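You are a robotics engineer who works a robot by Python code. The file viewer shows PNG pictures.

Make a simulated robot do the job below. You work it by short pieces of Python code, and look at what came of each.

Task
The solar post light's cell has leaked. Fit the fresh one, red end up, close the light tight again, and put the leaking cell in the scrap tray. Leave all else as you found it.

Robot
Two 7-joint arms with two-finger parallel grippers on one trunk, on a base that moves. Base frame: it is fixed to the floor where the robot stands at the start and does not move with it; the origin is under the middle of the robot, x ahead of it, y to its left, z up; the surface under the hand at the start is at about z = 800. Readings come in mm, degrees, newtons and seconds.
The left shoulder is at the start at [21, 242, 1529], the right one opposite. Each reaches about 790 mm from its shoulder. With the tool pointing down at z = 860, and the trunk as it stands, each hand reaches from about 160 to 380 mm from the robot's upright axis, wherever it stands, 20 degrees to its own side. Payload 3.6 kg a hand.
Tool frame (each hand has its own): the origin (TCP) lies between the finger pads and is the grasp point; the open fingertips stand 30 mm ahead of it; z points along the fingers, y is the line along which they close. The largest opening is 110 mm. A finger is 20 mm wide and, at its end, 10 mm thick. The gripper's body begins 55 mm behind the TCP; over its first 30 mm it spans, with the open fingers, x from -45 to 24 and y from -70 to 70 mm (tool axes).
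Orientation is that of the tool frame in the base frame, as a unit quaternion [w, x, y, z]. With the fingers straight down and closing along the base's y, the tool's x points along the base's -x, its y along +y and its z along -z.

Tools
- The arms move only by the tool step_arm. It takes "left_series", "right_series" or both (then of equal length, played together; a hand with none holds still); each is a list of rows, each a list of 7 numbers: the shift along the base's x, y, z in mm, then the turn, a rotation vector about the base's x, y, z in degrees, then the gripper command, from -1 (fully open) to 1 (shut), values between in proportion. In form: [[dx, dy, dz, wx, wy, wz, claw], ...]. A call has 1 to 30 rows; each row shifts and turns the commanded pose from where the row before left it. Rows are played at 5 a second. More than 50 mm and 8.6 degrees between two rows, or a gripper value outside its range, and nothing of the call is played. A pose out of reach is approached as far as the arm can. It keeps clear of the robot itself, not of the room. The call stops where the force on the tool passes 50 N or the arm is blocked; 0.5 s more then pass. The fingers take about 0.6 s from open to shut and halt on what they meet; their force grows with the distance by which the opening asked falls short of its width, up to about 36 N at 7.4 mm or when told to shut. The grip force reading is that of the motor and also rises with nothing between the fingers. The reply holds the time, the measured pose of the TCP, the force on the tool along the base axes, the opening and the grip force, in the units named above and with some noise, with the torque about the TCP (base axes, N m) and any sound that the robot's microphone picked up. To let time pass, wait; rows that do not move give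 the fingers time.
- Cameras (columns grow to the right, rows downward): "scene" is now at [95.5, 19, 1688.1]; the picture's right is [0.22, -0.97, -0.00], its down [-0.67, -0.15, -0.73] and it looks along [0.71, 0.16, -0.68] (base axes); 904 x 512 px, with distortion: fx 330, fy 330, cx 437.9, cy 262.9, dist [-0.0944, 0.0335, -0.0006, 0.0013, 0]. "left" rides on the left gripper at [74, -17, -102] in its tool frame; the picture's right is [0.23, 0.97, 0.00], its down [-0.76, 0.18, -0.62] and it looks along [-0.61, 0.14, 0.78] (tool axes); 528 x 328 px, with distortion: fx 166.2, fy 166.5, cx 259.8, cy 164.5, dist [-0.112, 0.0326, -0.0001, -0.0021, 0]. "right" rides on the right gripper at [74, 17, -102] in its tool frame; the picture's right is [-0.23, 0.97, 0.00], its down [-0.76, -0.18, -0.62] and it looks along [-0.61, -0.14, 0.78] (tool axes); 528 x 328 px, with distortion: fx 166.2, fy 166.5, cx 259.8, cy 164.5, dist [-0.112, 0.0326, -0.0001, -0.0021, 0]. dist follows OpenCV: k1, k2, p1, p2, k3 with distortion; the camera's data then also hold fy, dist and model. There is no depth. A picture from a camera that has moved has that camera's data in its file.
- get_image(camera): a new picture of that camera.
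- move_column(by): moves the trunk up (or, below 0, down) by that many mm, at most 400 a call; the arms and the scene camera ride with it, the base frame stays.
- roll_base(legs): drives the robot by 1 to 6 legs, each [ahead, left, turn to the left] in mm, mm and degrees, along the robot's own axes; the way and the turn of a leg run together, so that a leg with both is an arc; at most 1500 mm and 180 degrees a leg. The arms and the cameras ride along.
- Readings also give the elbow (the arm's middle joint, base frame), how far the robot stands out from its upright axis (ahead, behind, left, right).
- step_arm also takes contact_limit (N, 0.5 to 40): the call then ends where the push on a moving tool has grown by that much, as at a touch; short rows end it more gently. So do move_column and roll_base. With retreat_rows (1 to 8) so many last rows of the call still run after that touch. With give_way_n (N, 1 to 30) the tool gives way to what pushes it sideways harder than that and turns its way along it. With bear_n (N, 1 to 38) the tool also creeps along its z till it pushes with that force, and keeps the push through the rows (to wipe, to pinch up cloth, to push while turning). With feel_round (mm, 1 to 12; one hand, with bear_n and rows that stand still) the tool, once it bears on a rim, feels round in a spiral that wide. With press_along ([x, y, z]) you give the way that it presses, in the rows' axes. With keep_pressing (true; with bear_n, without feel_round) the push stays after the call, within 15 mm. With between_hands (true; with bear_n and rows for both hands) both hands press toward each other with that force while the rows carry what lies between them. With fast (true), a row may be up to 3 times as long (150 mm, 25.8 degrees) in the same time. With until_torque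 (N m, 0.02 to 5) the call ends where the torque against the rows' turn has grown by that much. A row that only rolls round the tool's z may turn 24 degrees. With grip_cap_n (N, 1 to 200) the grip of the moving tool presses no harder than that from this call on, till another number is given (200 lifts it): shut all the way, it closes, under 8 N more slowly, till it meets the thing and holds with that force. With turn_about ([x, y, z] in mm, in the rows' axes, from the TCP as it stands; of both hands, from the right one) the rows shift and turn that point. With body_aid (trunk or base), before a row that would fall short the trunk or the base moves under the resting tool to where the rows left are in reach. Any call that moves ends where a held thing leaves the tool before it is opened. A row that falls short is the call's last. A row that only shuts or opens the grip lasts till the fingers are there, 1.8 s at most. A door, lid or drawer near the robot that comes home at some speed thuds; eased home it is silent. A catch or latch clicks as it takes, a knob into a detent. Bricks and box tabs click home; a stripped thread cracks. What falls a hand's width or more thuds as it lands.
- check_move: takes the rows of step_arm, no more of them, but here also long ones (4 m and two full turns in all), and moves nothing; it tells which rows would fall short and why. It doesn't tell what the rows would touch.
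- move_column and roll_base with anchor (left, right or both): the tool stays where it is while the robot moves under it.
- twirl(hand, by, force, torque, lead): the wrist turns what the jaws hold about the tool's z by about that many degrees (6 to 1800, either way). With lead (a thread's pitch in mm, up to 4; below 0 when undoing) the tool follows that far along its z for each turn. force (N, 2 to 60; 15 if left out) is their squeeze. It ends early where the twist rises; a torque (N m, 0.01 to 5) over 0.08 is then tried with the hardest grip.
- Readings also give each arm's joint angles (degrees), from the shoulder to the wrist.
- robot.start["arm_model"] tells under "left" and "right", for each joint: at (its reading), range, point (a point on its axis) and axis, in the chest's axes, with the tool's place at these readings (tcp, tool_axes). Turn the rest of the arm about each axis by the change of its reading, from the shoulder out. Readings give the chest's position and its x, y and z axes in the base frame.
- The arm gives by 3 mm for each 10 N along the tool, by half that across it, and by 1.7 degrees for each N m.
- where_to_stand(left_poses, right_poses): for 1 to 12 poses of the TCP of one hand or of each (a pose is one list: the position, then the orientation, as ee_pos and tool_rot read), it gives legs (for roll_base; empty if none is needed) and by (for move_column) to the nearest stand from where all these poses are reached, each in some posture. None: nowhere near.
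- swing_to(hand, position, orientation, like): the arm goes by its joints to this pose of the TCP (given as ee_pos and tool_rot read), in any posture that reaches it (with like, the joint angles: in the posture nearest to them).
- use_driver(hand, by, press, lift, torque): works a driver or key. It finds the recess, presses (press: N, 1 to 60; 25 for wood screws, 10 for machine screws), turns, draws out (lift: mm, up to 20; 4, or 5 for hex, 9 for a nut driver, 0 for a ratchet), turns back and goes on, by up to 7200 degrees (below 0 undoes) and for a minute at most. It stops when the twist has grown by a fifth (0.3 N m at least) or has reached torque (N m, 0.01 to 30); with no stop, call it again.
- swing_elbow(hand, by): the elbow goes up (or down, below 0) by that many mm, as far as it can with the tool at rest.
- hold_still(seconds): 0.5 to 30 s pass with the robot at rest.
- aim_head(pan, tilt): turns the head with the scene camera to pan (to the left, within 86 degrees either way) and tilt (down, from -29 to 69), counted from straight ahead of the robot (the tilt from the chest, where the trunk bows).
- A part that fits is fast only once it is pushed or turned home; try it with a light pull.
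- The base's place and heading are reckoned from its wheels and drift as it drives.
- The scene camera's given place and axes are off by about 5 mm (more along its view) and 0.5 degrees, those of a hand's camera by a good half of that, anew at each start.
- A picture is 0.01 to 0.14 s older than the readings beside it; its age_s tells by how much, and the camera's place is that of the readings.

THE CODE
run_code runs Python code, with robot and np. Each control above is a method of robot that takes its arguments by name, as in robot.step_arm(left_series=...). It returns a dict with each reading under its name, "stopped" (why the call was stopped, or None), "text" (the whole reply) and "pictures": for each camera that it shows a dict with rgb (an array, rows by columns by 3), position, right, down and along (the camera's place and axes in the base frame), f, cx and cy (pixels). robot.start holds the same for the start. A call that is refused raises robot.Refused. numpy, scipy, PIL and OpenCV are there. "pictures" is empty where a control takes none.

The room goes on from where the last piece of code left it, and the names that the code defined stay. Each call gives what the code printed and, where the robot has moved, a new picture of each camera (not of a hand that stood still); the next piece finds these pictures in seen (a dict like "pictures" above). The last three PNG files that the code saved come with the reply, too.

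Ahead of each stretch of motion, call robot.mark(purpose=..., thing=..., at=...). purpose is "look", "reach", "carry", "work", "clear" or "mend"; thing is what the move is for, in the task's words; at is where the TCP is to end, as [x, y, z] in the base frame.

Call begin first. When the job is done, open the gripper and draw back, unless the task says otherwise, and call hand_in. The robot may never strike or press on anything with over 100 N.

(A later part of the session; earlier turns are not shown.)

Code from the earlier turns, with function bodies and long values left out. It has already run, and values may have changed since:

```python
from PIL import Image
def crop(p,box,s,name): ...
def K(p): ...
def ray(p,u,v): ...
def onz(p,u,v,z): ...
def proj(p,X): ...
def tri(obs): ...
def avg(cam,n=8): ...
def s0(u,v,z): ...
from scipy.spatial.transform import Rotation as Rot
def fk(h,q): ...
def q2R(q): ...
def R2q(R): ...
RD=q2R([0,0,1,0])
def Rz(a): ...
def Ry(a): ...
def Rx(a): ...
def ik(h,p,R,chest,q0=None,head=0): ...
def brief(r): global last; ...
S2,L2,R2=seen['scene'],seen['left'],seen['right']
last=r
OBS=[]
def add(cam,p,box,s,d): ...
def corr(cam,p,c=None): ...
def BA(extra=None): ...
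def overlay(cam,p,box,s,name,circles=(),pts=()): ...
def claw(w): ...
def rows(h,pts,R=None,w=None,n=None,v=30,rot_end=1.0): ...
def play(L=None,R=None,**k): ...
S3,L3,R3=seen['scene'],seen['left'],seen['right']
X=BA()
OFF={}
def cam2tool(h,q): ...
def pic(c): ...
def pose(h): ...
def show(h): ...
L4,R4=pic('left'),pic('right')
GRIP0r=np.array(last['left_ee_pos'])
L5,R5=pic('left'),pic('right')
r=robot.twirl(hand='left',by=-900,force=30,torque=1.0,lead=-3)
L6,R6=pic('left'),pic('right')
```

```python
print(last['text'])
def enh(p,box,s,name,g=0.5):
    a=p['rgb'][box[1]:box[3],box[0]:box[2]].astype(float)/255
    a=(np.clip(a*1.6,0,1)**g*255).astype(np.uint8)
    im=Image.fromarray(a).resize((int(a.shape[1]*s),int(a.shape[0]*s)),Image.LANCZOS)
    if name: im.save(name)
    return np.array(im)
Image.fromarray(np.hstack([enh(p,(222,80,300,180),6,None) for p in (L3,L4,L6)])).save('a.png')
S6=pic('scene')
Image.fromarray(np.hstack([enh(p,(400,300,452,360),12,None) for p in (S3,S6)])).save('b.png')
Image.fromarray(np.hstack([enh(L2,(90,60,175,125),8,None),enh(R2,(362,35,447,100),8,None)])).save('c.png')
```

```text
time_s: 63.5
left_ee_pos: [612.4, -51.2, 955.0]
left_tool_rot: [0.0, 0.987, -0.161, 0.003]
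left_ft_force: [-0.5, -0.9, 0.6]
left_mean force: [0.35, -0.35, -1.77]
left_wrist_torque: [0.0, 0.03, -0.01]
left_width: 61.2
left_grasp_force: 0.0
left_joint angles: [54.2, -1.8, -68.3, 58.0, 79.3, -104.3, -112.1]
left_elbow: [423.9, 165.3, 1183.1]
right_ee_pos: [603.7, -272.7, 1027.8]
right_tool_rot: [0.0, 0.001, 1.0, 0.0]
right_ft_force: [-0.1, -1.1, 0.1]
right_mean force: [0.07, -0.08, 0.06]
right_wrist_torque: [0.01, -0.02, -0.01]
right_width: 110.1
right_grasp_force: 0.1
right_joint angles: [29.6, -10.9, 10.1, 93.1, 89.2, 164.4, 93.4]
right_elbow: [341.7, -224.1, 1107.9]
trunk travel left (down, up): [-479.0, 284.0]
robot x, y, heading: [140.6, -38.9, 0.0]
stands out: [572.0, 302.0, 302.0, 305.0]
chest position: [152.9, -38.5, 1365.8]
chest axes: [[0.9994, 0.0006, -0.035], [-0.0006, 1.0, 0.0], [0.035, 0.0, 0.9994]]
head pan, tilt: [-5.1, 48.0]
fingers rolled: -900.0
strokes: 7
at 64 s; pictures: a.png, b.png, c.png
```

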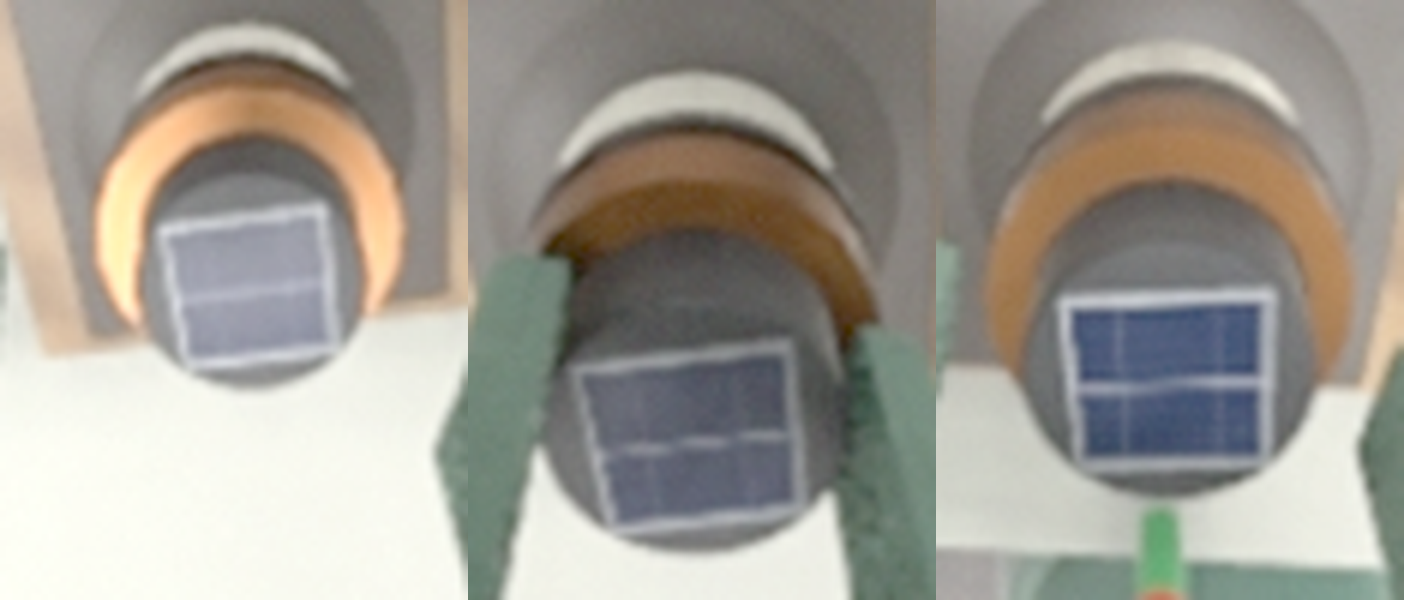

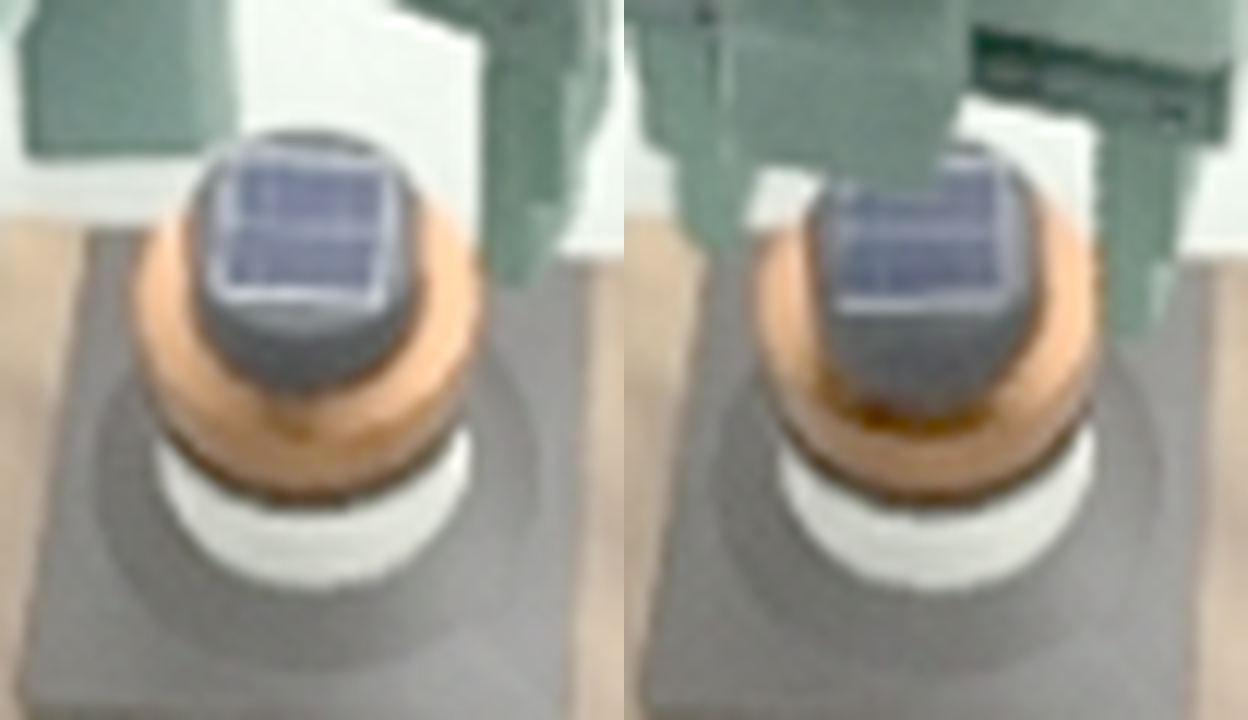

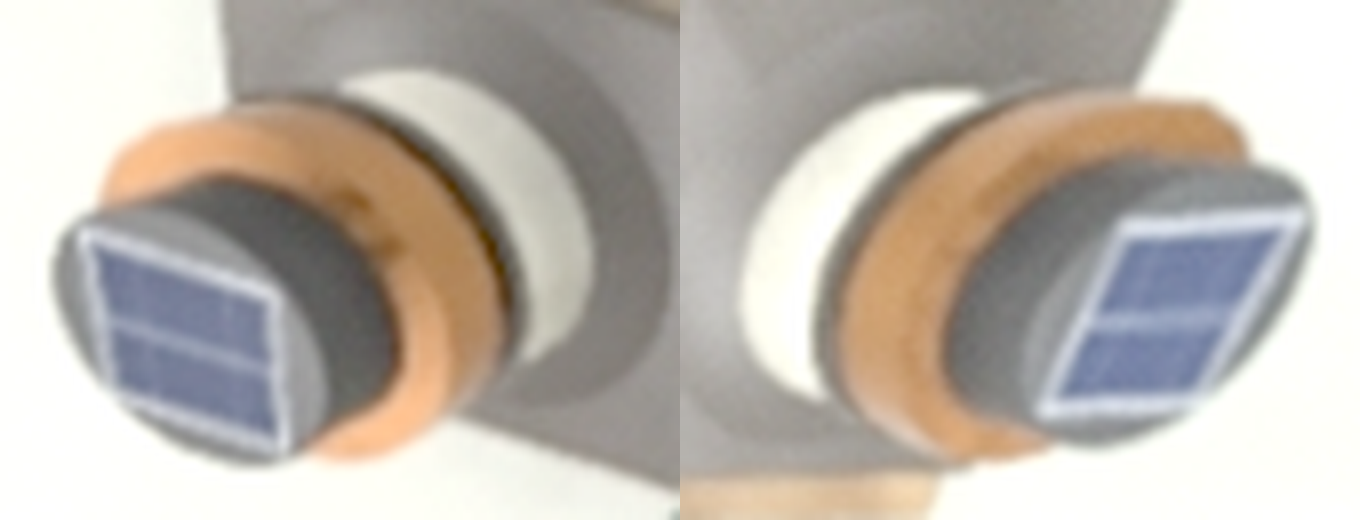

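```python
add('left',L6,(180,25),6,dict(bFL=(142,58),bFR=(866,116),bNR=(727,724),cFL=(234,234),cFR=(766,270),qA=(376,629),qB=(592,620),qC=(586,796),qD=(393,799),cell=(476,952)))
OBS[:]=[o for o in OBS if not(o[1] is L6 and o[2]=='bNR')]
add('left',L4,(180,25),6,dict(bNR=(72,174),bNL=(808,54),bFL=(787,708),cNR=(178,324),cNL=(720,238),pNR=(360,698),pNL=(579,674),pFL=(590,839),pFR=(397,860)))
add('left',L5,(180,25),6,dict(bNR=(124,80),bNL=(870,133),cNR=(215,257),cNL=(768,286)))
add('scene',S2,(380,305),8,dict(cell=(345,774)))
def ex(C,X):
    r=[]
    cen={g:np.mean([v for k,v in X.items() if k[0]==g and len(k)==3],0) for g in 'pcb'}
    for k,v in X.items():
        if k[0] in 'pcb' and len(k)==3: r.append((v[2]-cen[k[0]][2])/.2)
    r+=list((cen['p']-cen['b'])[:2]/.5)+list((cen['c']-cen['b'])[:2]/.3)
    return np.array(r)
X=BA(ex)
for g in 'pcb':print(g,np.mean([v for k,v in X.items() if k[0]==g and len(k)==3],0).round(1),np.linalg.norm(X[g+'NL']-X[g+'NR']).round(1),np.linalg.norm(X[g+'NL']-X[g+'FL']).round(1))
print(X['cell'])
for nm,P_ in dict(S2=S2,L2=L2,R2=R2,L3=L3,R3=R3,L4=L4,L5=L5,L6=L6).items():
    e=np.array([proj(corr(o[0],o[1]),X[o[2]])[0]-o[3:] for o in OBS if o[1] is P_ and o[2] in X]);print(nm,e.mean(0).round(2),e.std(0).round(2))
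zt=X['pNL'][2]
Q=np.array([onz(corr('left',L6),o[3],o[4],zt) for o in OBS if o[2][0]=='q']);print(Q.round(1),Q.mean(0))
print(last['left_ee_pos'],GRIP0r)
```

```text
scene [ 1.53  0.63  4.19 -0.37  0.04 -0.12]
left [ 0.58  1.45  4.88  0.33 -0.09 -0.11]
right [ 0.63  2.75  2.59  0.05 -0.04  0.18]
rms 0.42391469847027186
p [612.1 -52.9 936.8] 28.0 27.4
c [611.5 -52.7 851.3] 98.3 97.7
b [611.8 -52.6 810.5] 149.9 149.3
[480.43194535 -36.9423671  848.19064701]
S2 [0.   0.01] [0.32 0.29]
L2 [0.13 0.04] [0.34 0.57]
R2 [-0.08 -0.15] [0.27 0.46]
L3 [ 0.22 -0.41] [0.21 0.23]
R3 [0.06 0.39] [0.57 0.41]
L4 [0.06 0.09] [0.16 0.37]
L5 [-1.01  0.61] [0.25 0.13]
L6 [0.04 0.13] [0.34 0.45]
[[625.8 -39.2 936.7]
 [624.5 -67.3 936.7]
 [596.5 -65.6 936.7]
 [598.6 -37.4 936.7]] [611.34997559 -52.38116234 936.73013277]
[612.4, -51.2, 955.0] [608.6 -49.4 946.9]
at 64 s; pictures: none, as the robot has not moved
```

```python
OFF['left']=np.array([74.,-17,-102]);OFF['right']=np.array([74.,17,-102])
AX=np.array([611.8,-52.7]);show('left')
robot.mark(purpose="work",thing="the light's cap",at=[611.8,-52.7,947])
r=play(L=rows('left',[*AX,951],w=52,n=2)+[[0,0,0,0,0,0,1]]*3);show('left');print(r.get('left_mean force'))
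La,Ra=pic('left'),pic('right')
r=play(L=[[0,0,0,0,0,0,1]]*4,bear_n=20,keep_pressing=True);show('left');print(r.get('left_mean force'))
Lb,Rb=pic('left'),pic('right')
Image.fromarray(np.hstack([enh(p,(215,80,305,185),7,None) for p in (La,Lb)])).save('a.png')
Image.fromarray(np.vstack([enh(p,(370,35,490,105),8,None) for p in (Ra,Rb)])).save('b.png')
```

```text
left settled [611.2 -51.  956.3] yaw,pitch,roll [ 1.6131e+02 -2.3000e-01 -3.0000e-02]
t 65.1 stopped: None
  left [613.9, -51.6, 951.4] [0.0, 0.987, -0.162, 0.001] F [-1.2, 0.4, 2.2] T [0.01, 0.04, -0.01] w 40.1 g 36.5 q [54.1, -2.6, -68.4, 56.1, 78.7, -103.1, -113.5]
  right [603.7, -272.9, 1027.7] [0.0, 0.001, 1.0, 0.0] F [0.2, 0.2, 0.9] T [-0.03, -0.02, -0.02] w 110.1 g 0.1 q [29.5, -10.8, 10.1, 93.1, 89.2, 164.4, 93.4]
  >> left joints allow a turn about the tool's z of: [60.0, -290.0]
left settled [611.5 -53.2 951.4] yaw,pitch,roll [ 1.6129e+02  0.0000e+00 -7.0000e-02]
[-0.79, 0.7, 1.18]
t 66.1 stopped: None
  left [613.9, -51.6, 951.3] [0.001, 0.987, -0.163, 0.001] F [-1.1, 4.3, 19.9] T [-0.01, 0.16, 0.02] w 40.1 g 35.7 q [54.1, -2.8, -68.3, 55.6, 78.5, -102.7, -114.0]
  right [602.1, -271.5, 1027.6] [0.0, 0.001, 1.0, 0.0] F [1.0, 0.8, -0.1] T [-0.02, 0.02, 0.02] w 110.1 g 0.1 q [29.5, -10.8, 10.0, 93.0, 89.3, 164.4, 93.5]
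  >> left joints allow a turn about the tool's z of: [50.0, -300.0]
left settled [611.7 -53.2 952. ] yaw,pitch,roll [161.18  -0.19  -0.21]
[-0.95, 2.76, 15.49]
at 66 s; pictures: scene, left, a.png, b.png
```

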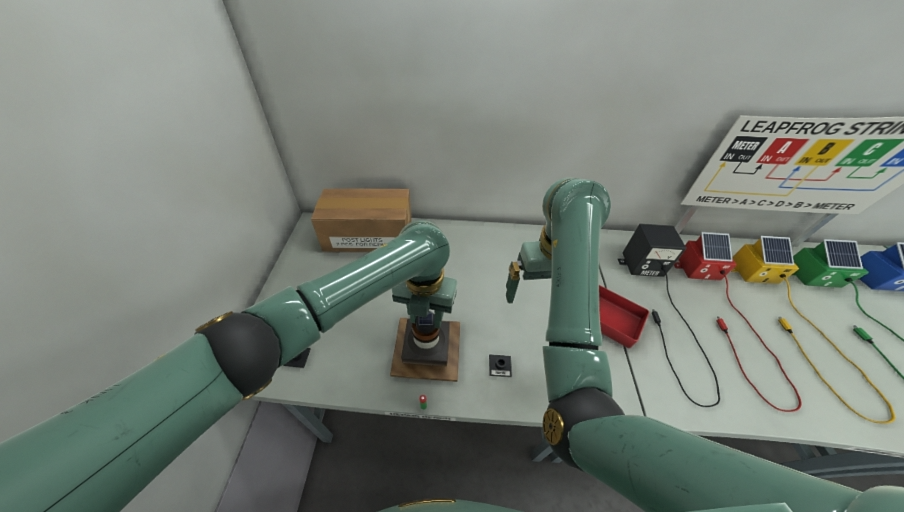

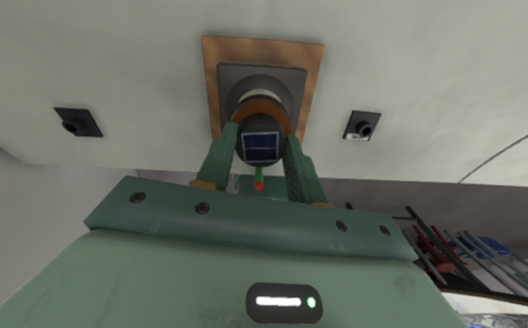

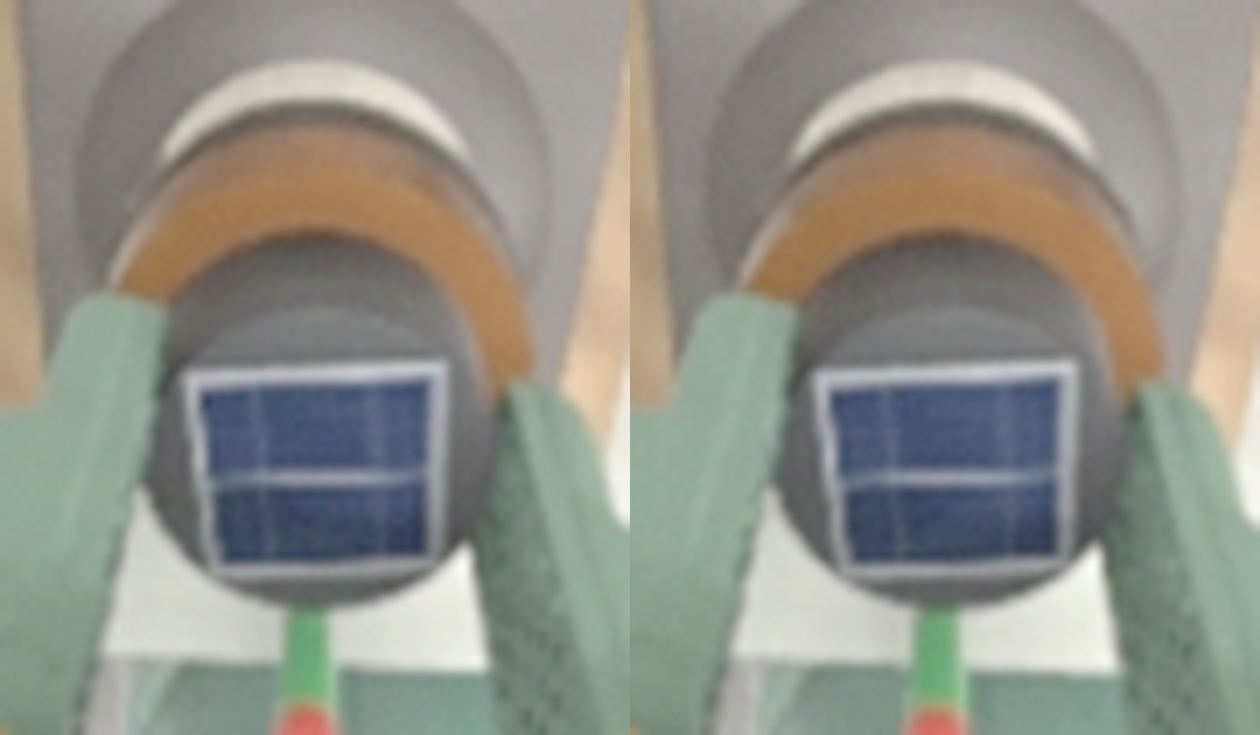

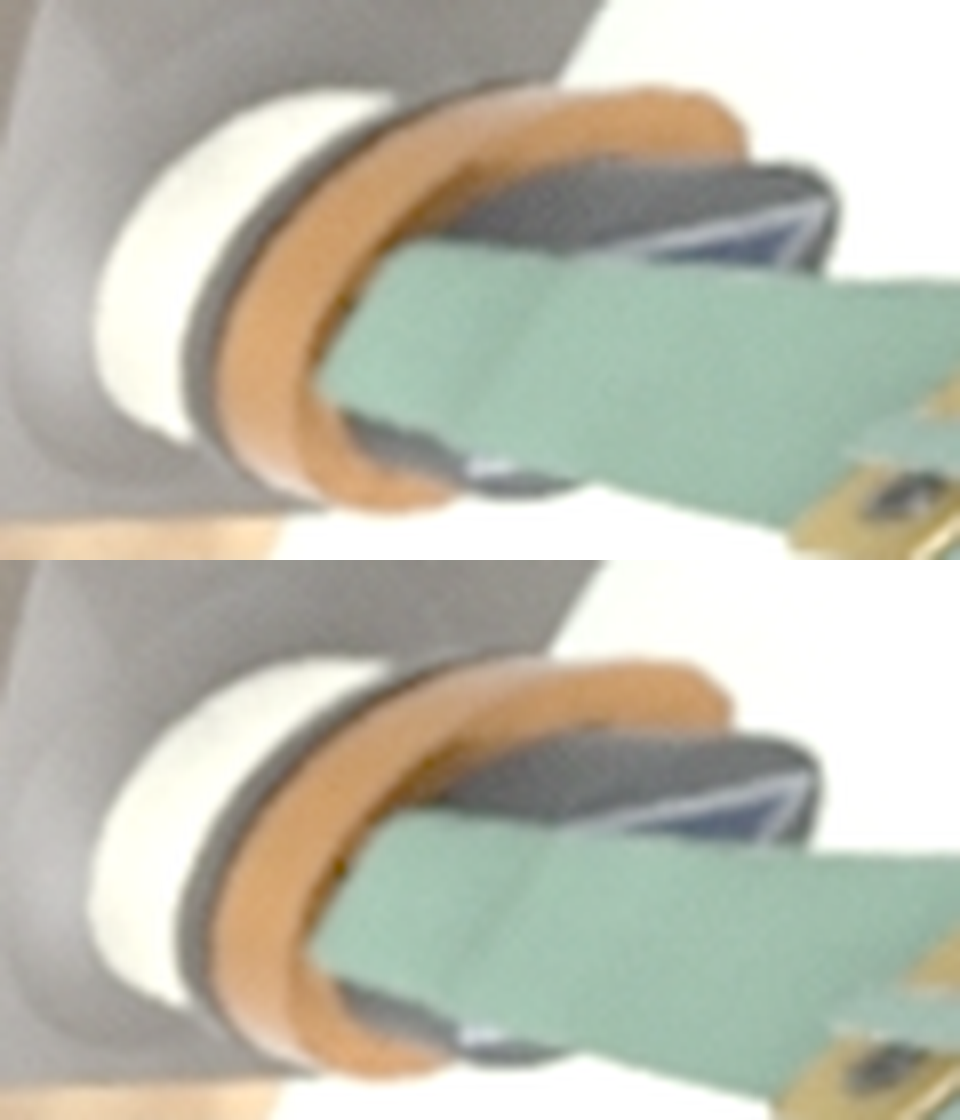

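```python
r=play(L=[[0,0,0,0,0,6,1]]*5,bear_n=20,until_torque=0.8);show('left')
Lc,Rc=pic('left'),pic('right')
Image.fromarray(np.hstack([enh(p,(215,80,305,185),7,None) for p in (Lb,Lc)])).save('a.png')
Image.fromarray(np.vstack([enh(p,(370,35,490,105),8,None) for p in (Ra,Rc)])).save('b.png')
```

```text
t 67.5 stopped: None
  left [613.9, -53.2, 950.9] [-0.002, 0.995, 0.096, 0.005] F [-1.1, 3.6, 17.4] T [0.09, 0.07, -0.17] w 40.1 g 36.5 q [53.0, -3.4, -66.2, 55.6, 76.3, -104.0, -84.4]
  right [602.1, -271.3, 1027.9] [0.001, 0.001, 1.0, 0.0] F [-0.5, -0.4, 0.5] T [-0.04, -0.01, -0.04] w 110.1 g 0.1 q [29.5, -10.8, 10.1, 93.1, 89.2, 164.4, 93.4]
  >> left joints allow a turn about the tool's z of: [80.0, -260.0]
left settled [611.9 -52.9 950. ] yaw,pitch,roll [-169.03   -0.52    0.26]
at 68 s; pictures: scene, left, a.png, b.png
```

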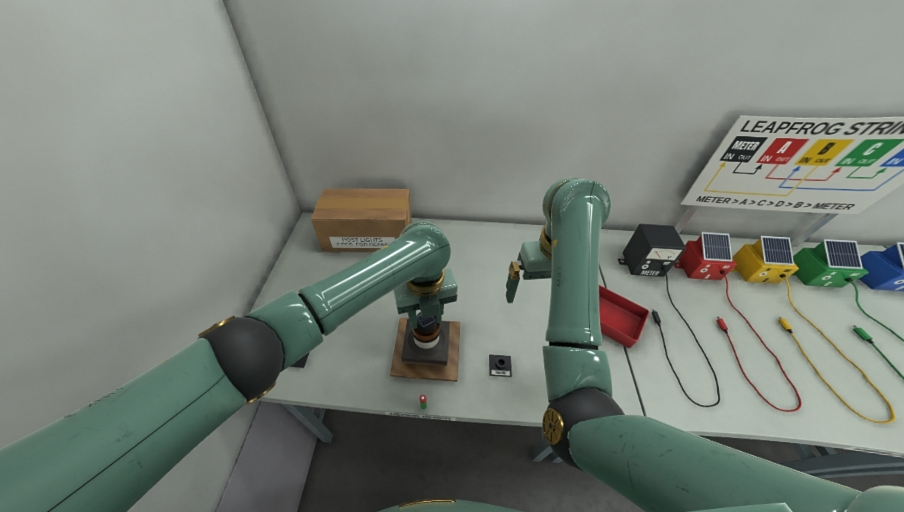

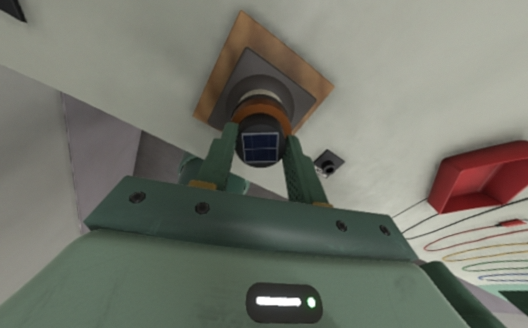

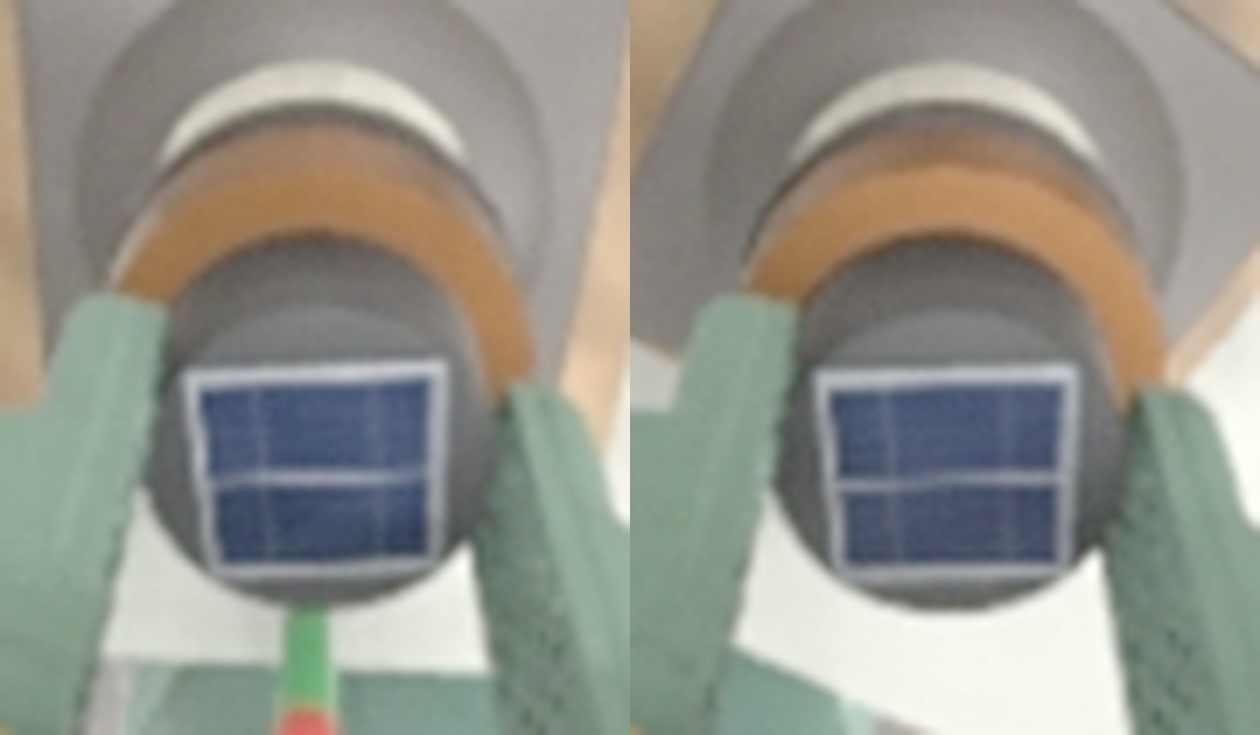

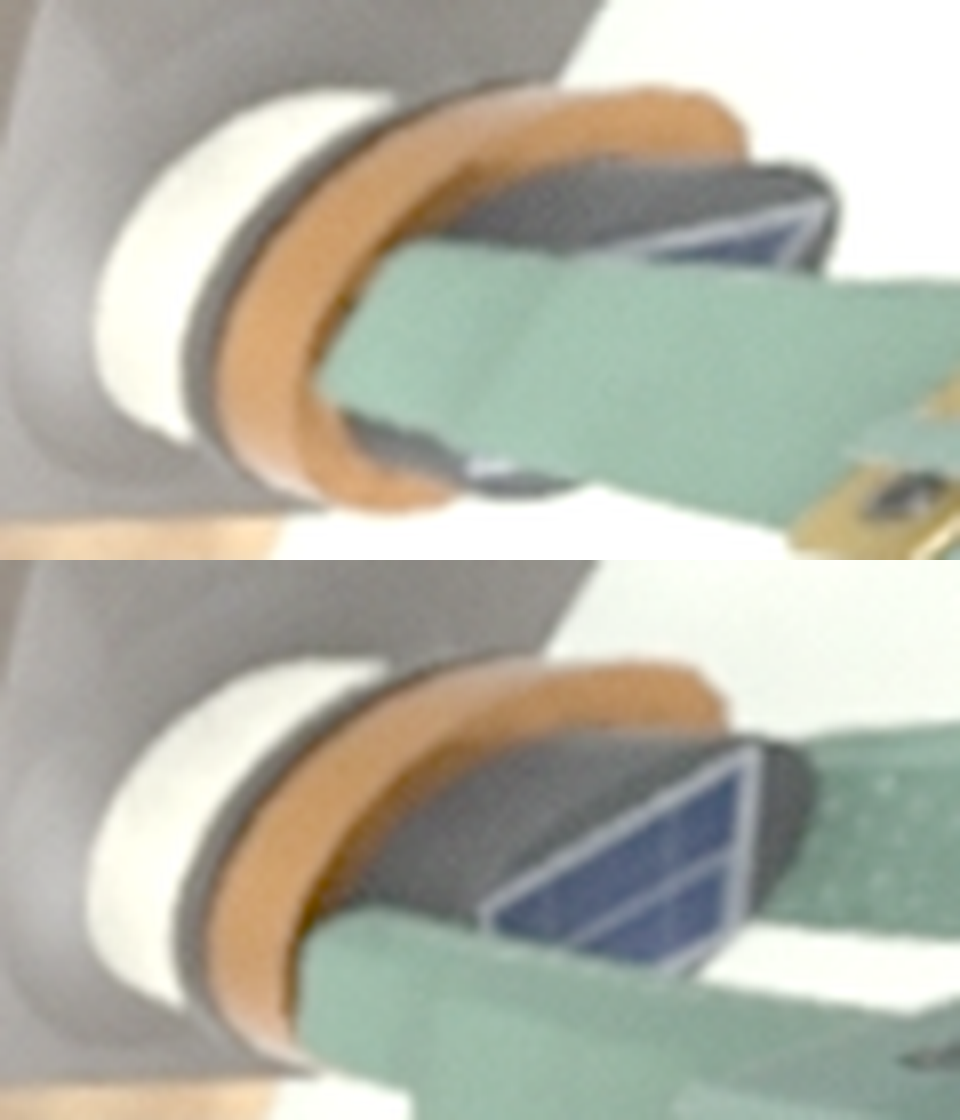

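```python
from scipy.ndimage import map_coordinates
def polar(cam,p,c,z,r0=10,r1=36):
    q=corr(cam,p);th=np.radians(np.arange(0,360,.33));rr=np.arange(r0,r1,.15)
    T,Rr=np.meshgrid(th,rr);Pn=np.stack([c[0]+Rr*np.cos(T),c[1]+Rr*np.sin(T),z+0*T],-1).reshape(-1,3)
    uv=proj(q,Pn);a=np.stack([map_coordinates(p['rgb'][...,k].astype(float),[uv[:,1],uv[:,0]],order=3) for k in range(3)],-1).reshape(*T.shape,3)
    return (np.clip(a/255*1.7,0,1)**.7*255).astype(np.uint8)
Image.fromarray(np.vstack([polar('left',p,AX,914) for p in (L3,L4,L5,L6,Lb,Lc)])).save('a.png')
d=np.abs(Lb['rgb'].astype(int)-Lc['rgb'])*5
crop({'rgb':np.clip(d,0,255).astype(np.uint8)},(215,80,305,185),7,'b.png')
Image.fromarray(np.vstack([np.hstack([enh(p,(378,40,484,104),6,None,.8) for p in ps]) for ps in ((R3,R4),(R5,R6),(Rb,Rc))])).save('c.png')
```

```text
at 68 s; pictures: a.png, b.png, c.png
```

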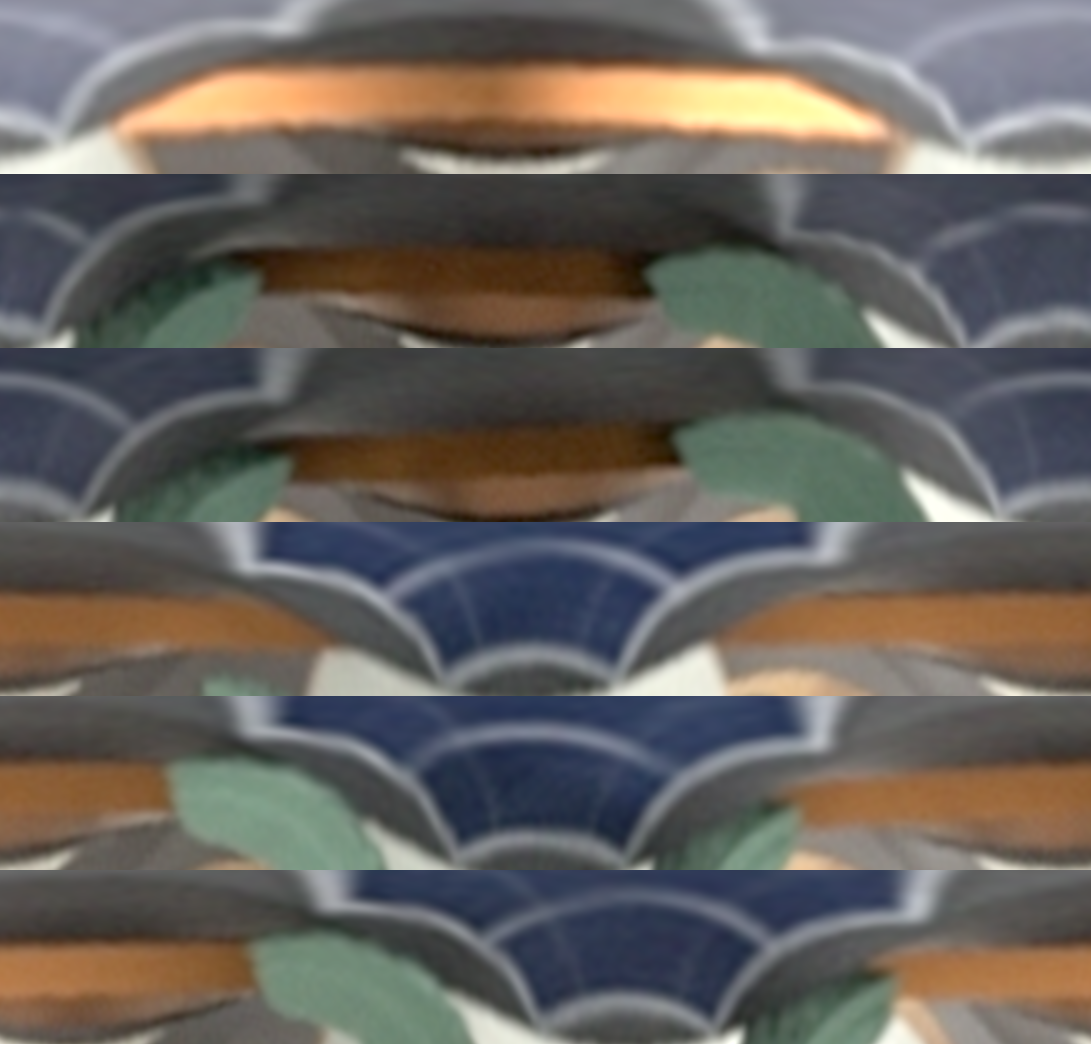

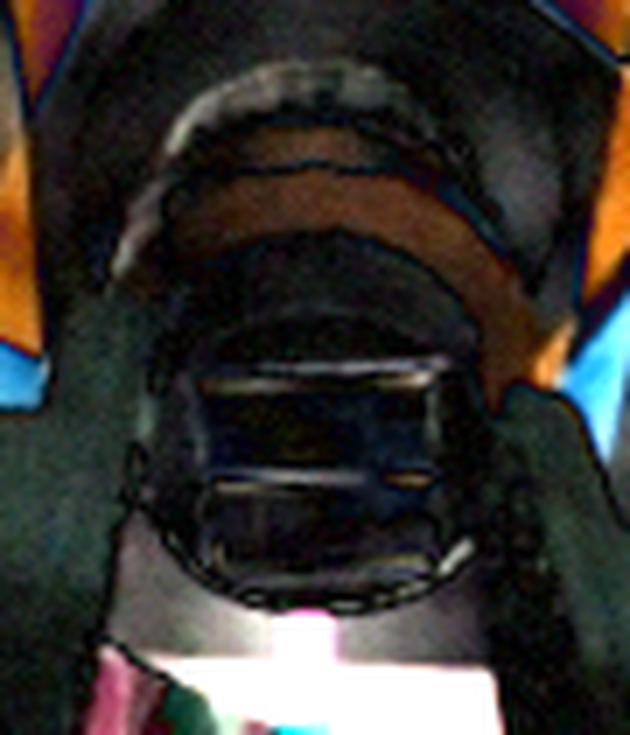

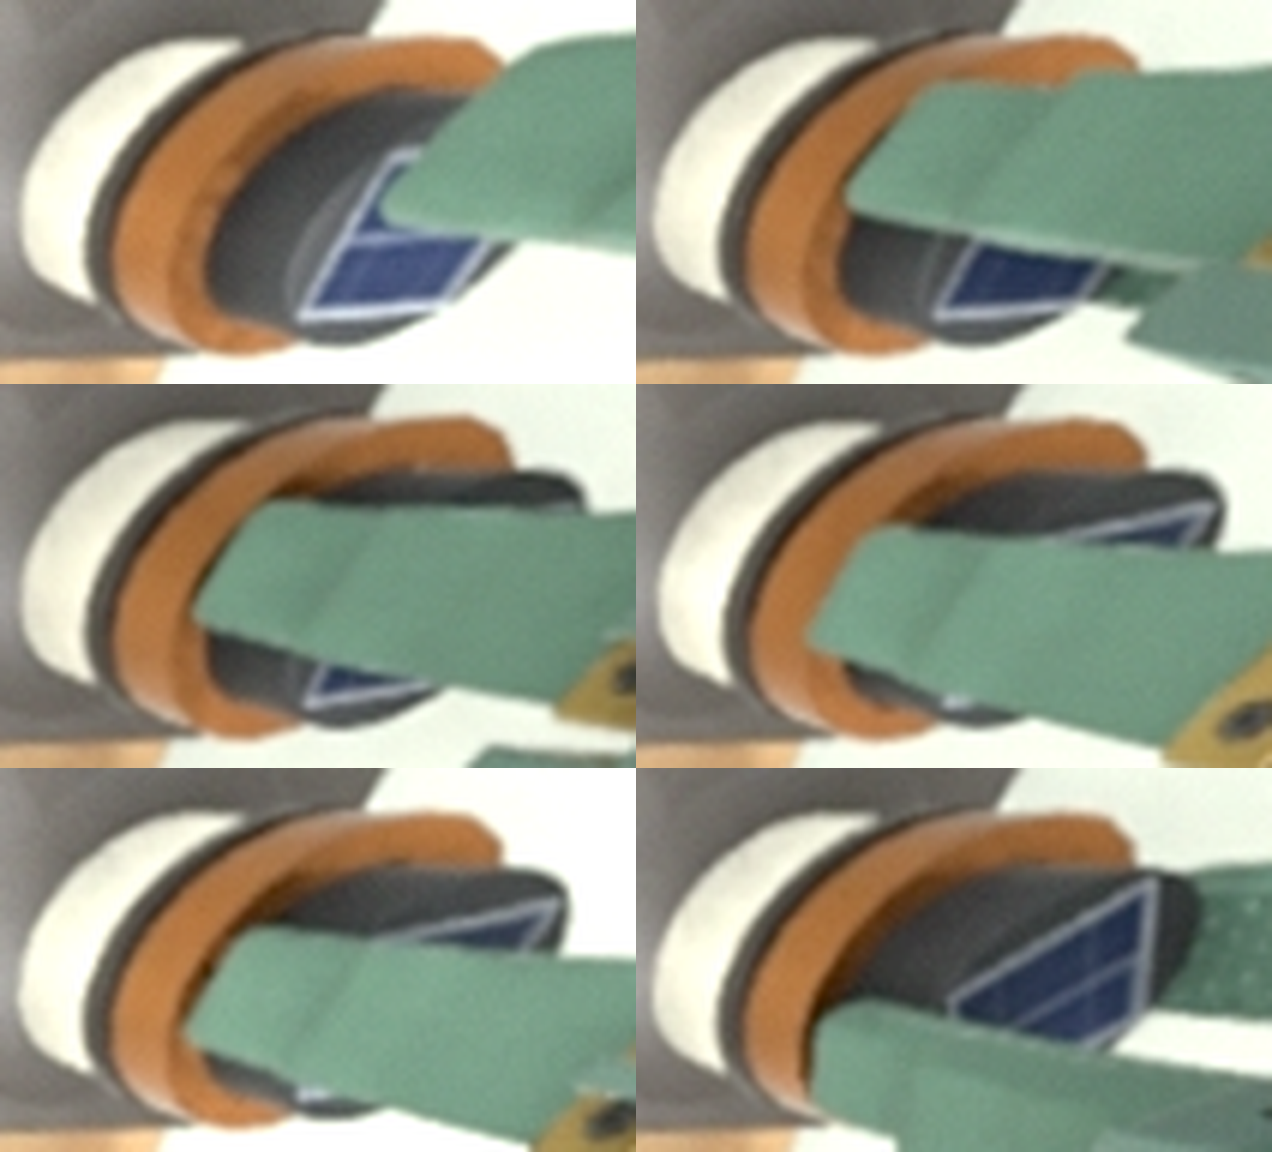

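```python
r=play(L=[[0,0,3,0,0,0,1]]*3+[[0,0,0,0,0,0,1]]*2,contact_limit=28);show('left');print(r.get('left_mean force'))
Ld,Rd=pic('left'),pic('right')
Image.fromarray(np.hstack([enh(p,(215,80,305,185),7,None) for p in (Lc,Ld)])).save('a.png')
Image.fromarray(np.vstack([enh(p,(370,35,490,105),8,None) for p in (Rc,Rd)])).save('b.png')
```

```text
t 68.7 stopped: None
  left [614.2, -53.7, 951.0] [-0.002, 0.995, 0.099, 0.005] F [0.2, 0.7, -4.0] T [-0.01, -0.09, -0.02] w 40.1 g 35.8 q [52.9, -3.1, -66.1, 56.4, 76.5, -104.5, -83.5]
  right [604.5, -273.2, 1026.6] [0.0, 0.001, 1.0, 0.0] F [0.0, 0.3, -0.2] T [-0.01, 0.0, -0.01] w 110.1 g 0.0 q [29.6, -10.9, 10.1, 93.1, 89.0, 164.5, 93.3]
  >> left joints allow a turn about the tool's z of: [90.0, -260.0]
left settled [612.2 -53.6 952.3] yaw,pitch,roll [-168.73   -0.51    0.27]
[0.61, 0.53, -3.88]
at 69 s; pictures: scene, a.png, b.png
```

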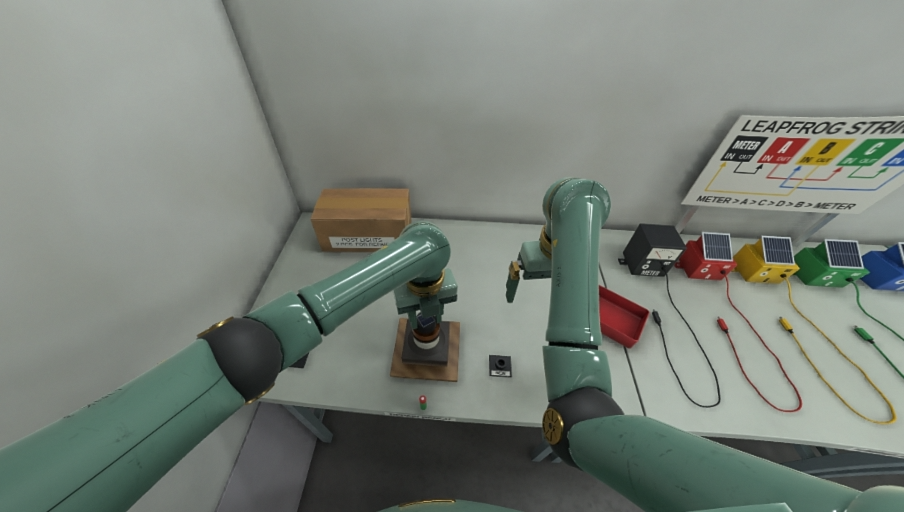

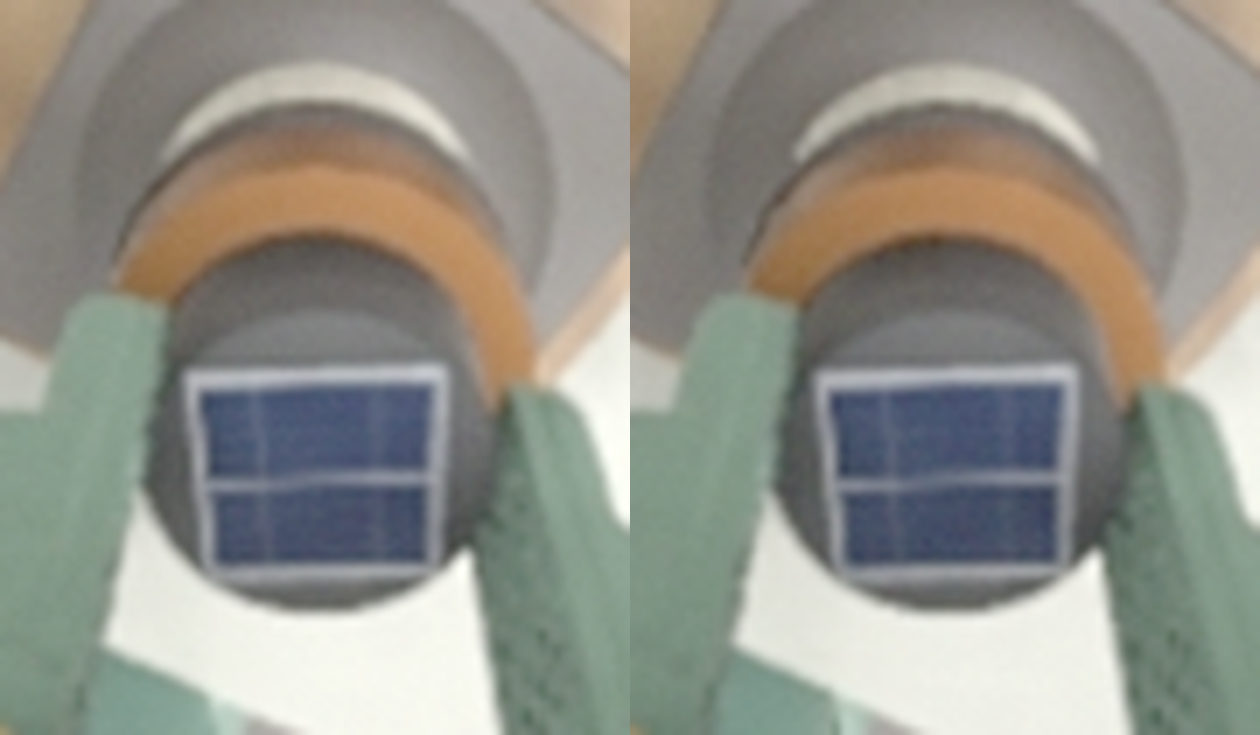

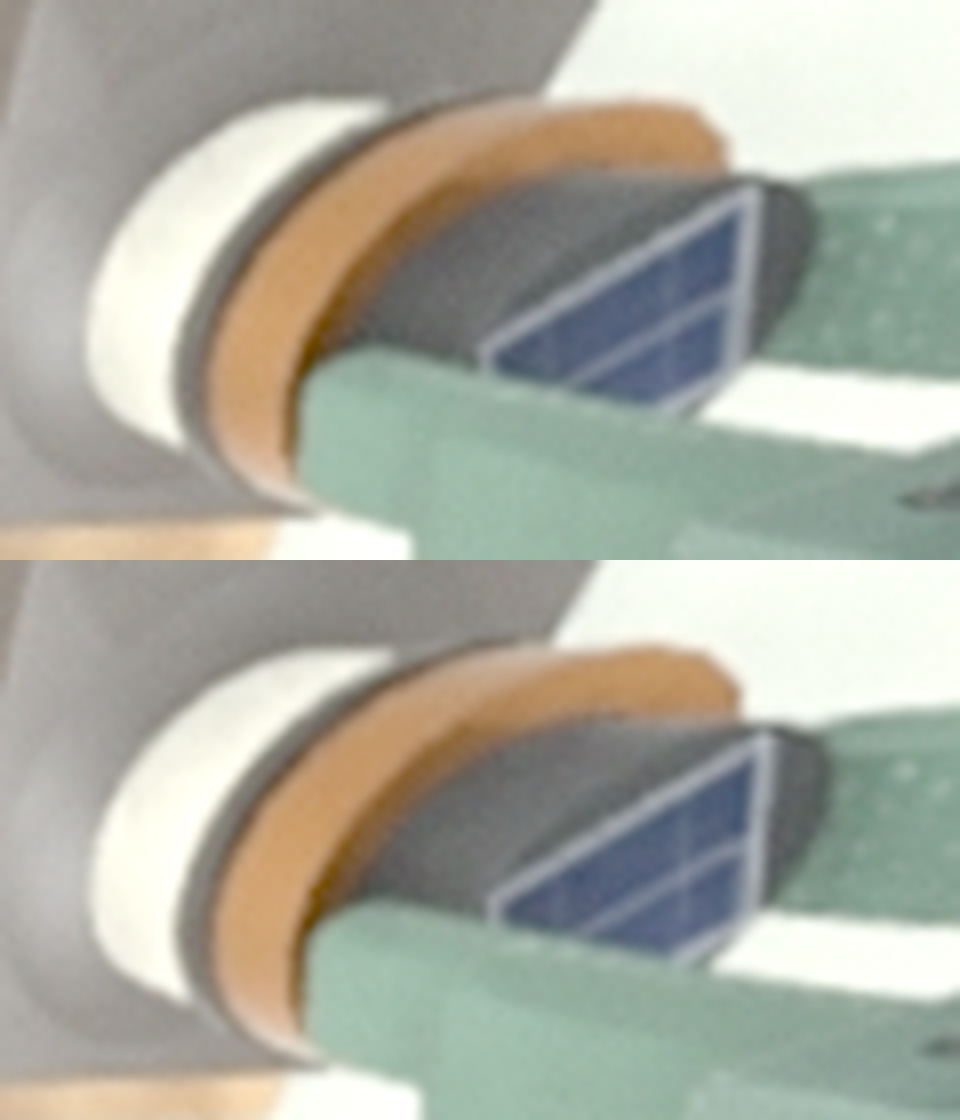

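```python
r=play(L=[[0,0,2.2,0,0,0,1]]*2+[[0,0,0,0,0,0,1]]*2,contact_limit=14);show('left');print(r.get('left_mean force'))
Le,Re=pic('left'),pic('right')
Image.fromarray(np.hstack([enh(p,(215,80,305,185),7,None) for p in (Lc,Le)])).save('a.png')
```

```text
t 69.8 stopped: None
  left [615.2, -53.1, 955.0] [0.0, 0.995, 0.098, 0.004] F [0.6, 0.3, -5.5] T [0.09, -0.03, -0.02] w 40.1 g 35.8 q [53.0, -2.8, -65.8, 57.4, 77.2, -105.5, -82.7]
  right [604.5, -273.0, 1026.4] [0.0, 0.001, 1.0, 0.0] F [0.3, 0.1, 0.2] T [0.0, -0.02, 0.03] w 110.1 g 0.1 q [29.6, -10.9, 10.1, 93.1, 89.1, 164.5, 93.4]
  >> left joints allow a turn about the tool's z of: [90.0, -260.0]
left settled [611.3 -53.6 955.2] yaw,pitch,roll [-1.6869e+02 -3.3000e-01  5.0000e-02]
[-0.07, 0.86, -5.62]
at 70 s; pictures: scene, left, a.png
```

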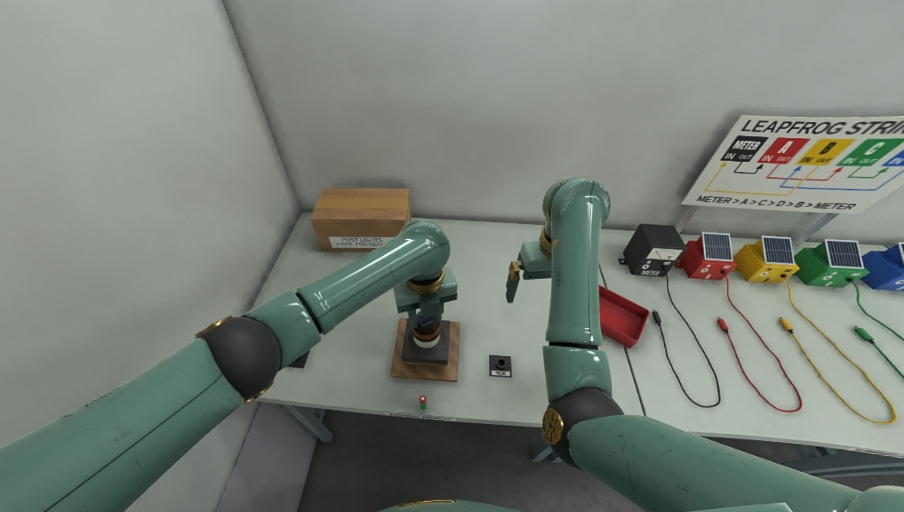

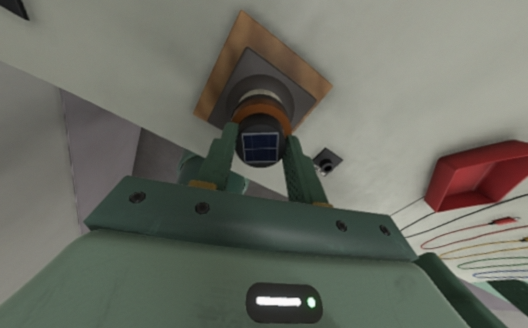

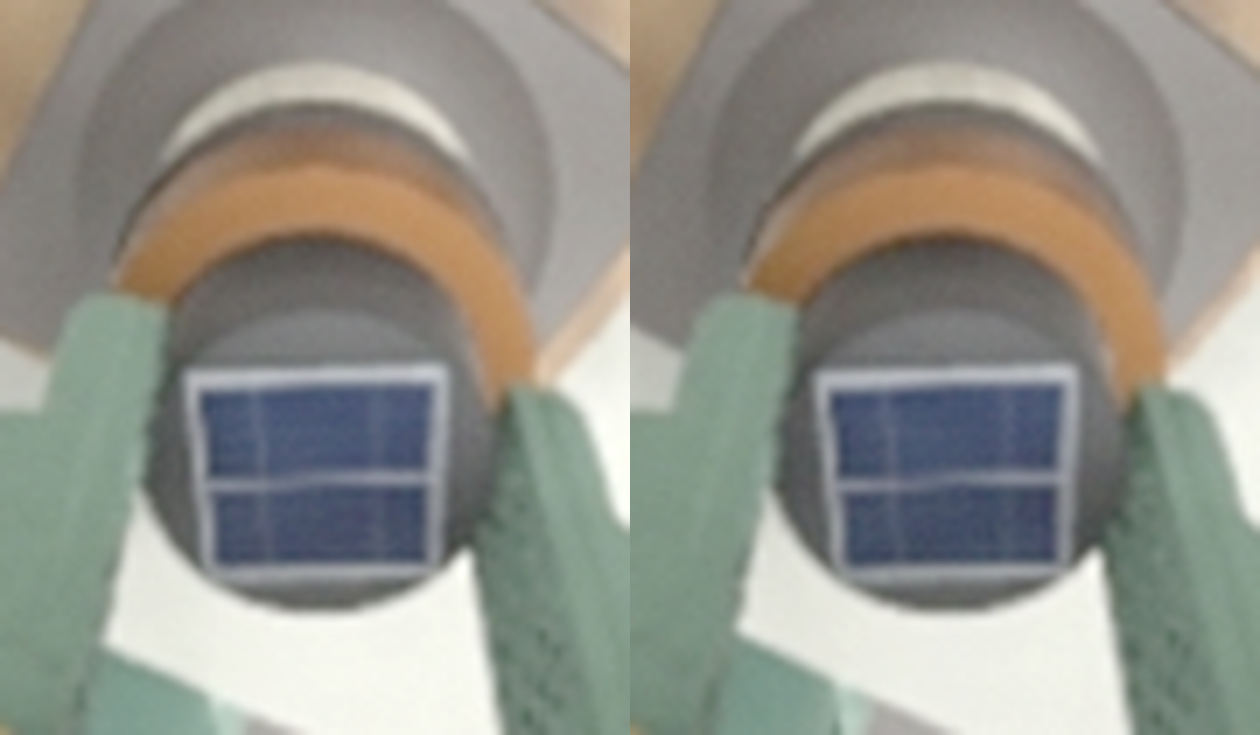

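```python
cs=[([*AX,914],28),([*AX,898],28),([*AX,892],29),([*AX,936],20)]
overlay('right',R2,(360,35,450,100),12,'a.png',cs);overlay('left',L2,(90,60,175,125),12,'b.png',cs)
p,Rt=cam2tool('left',La);p=np.array([613.9,-51.6,951.4])*[0,0,1]+[*AX,0]
overlay('right',Ra,(370,35,490,105),9,'c.png',cs[:2],[p+Rt@np.array([x,y,30]) for x in (-10,10) for y in (20,30)])
```

```text
at 70 s; pictures: a.png, b.png, c.png
```

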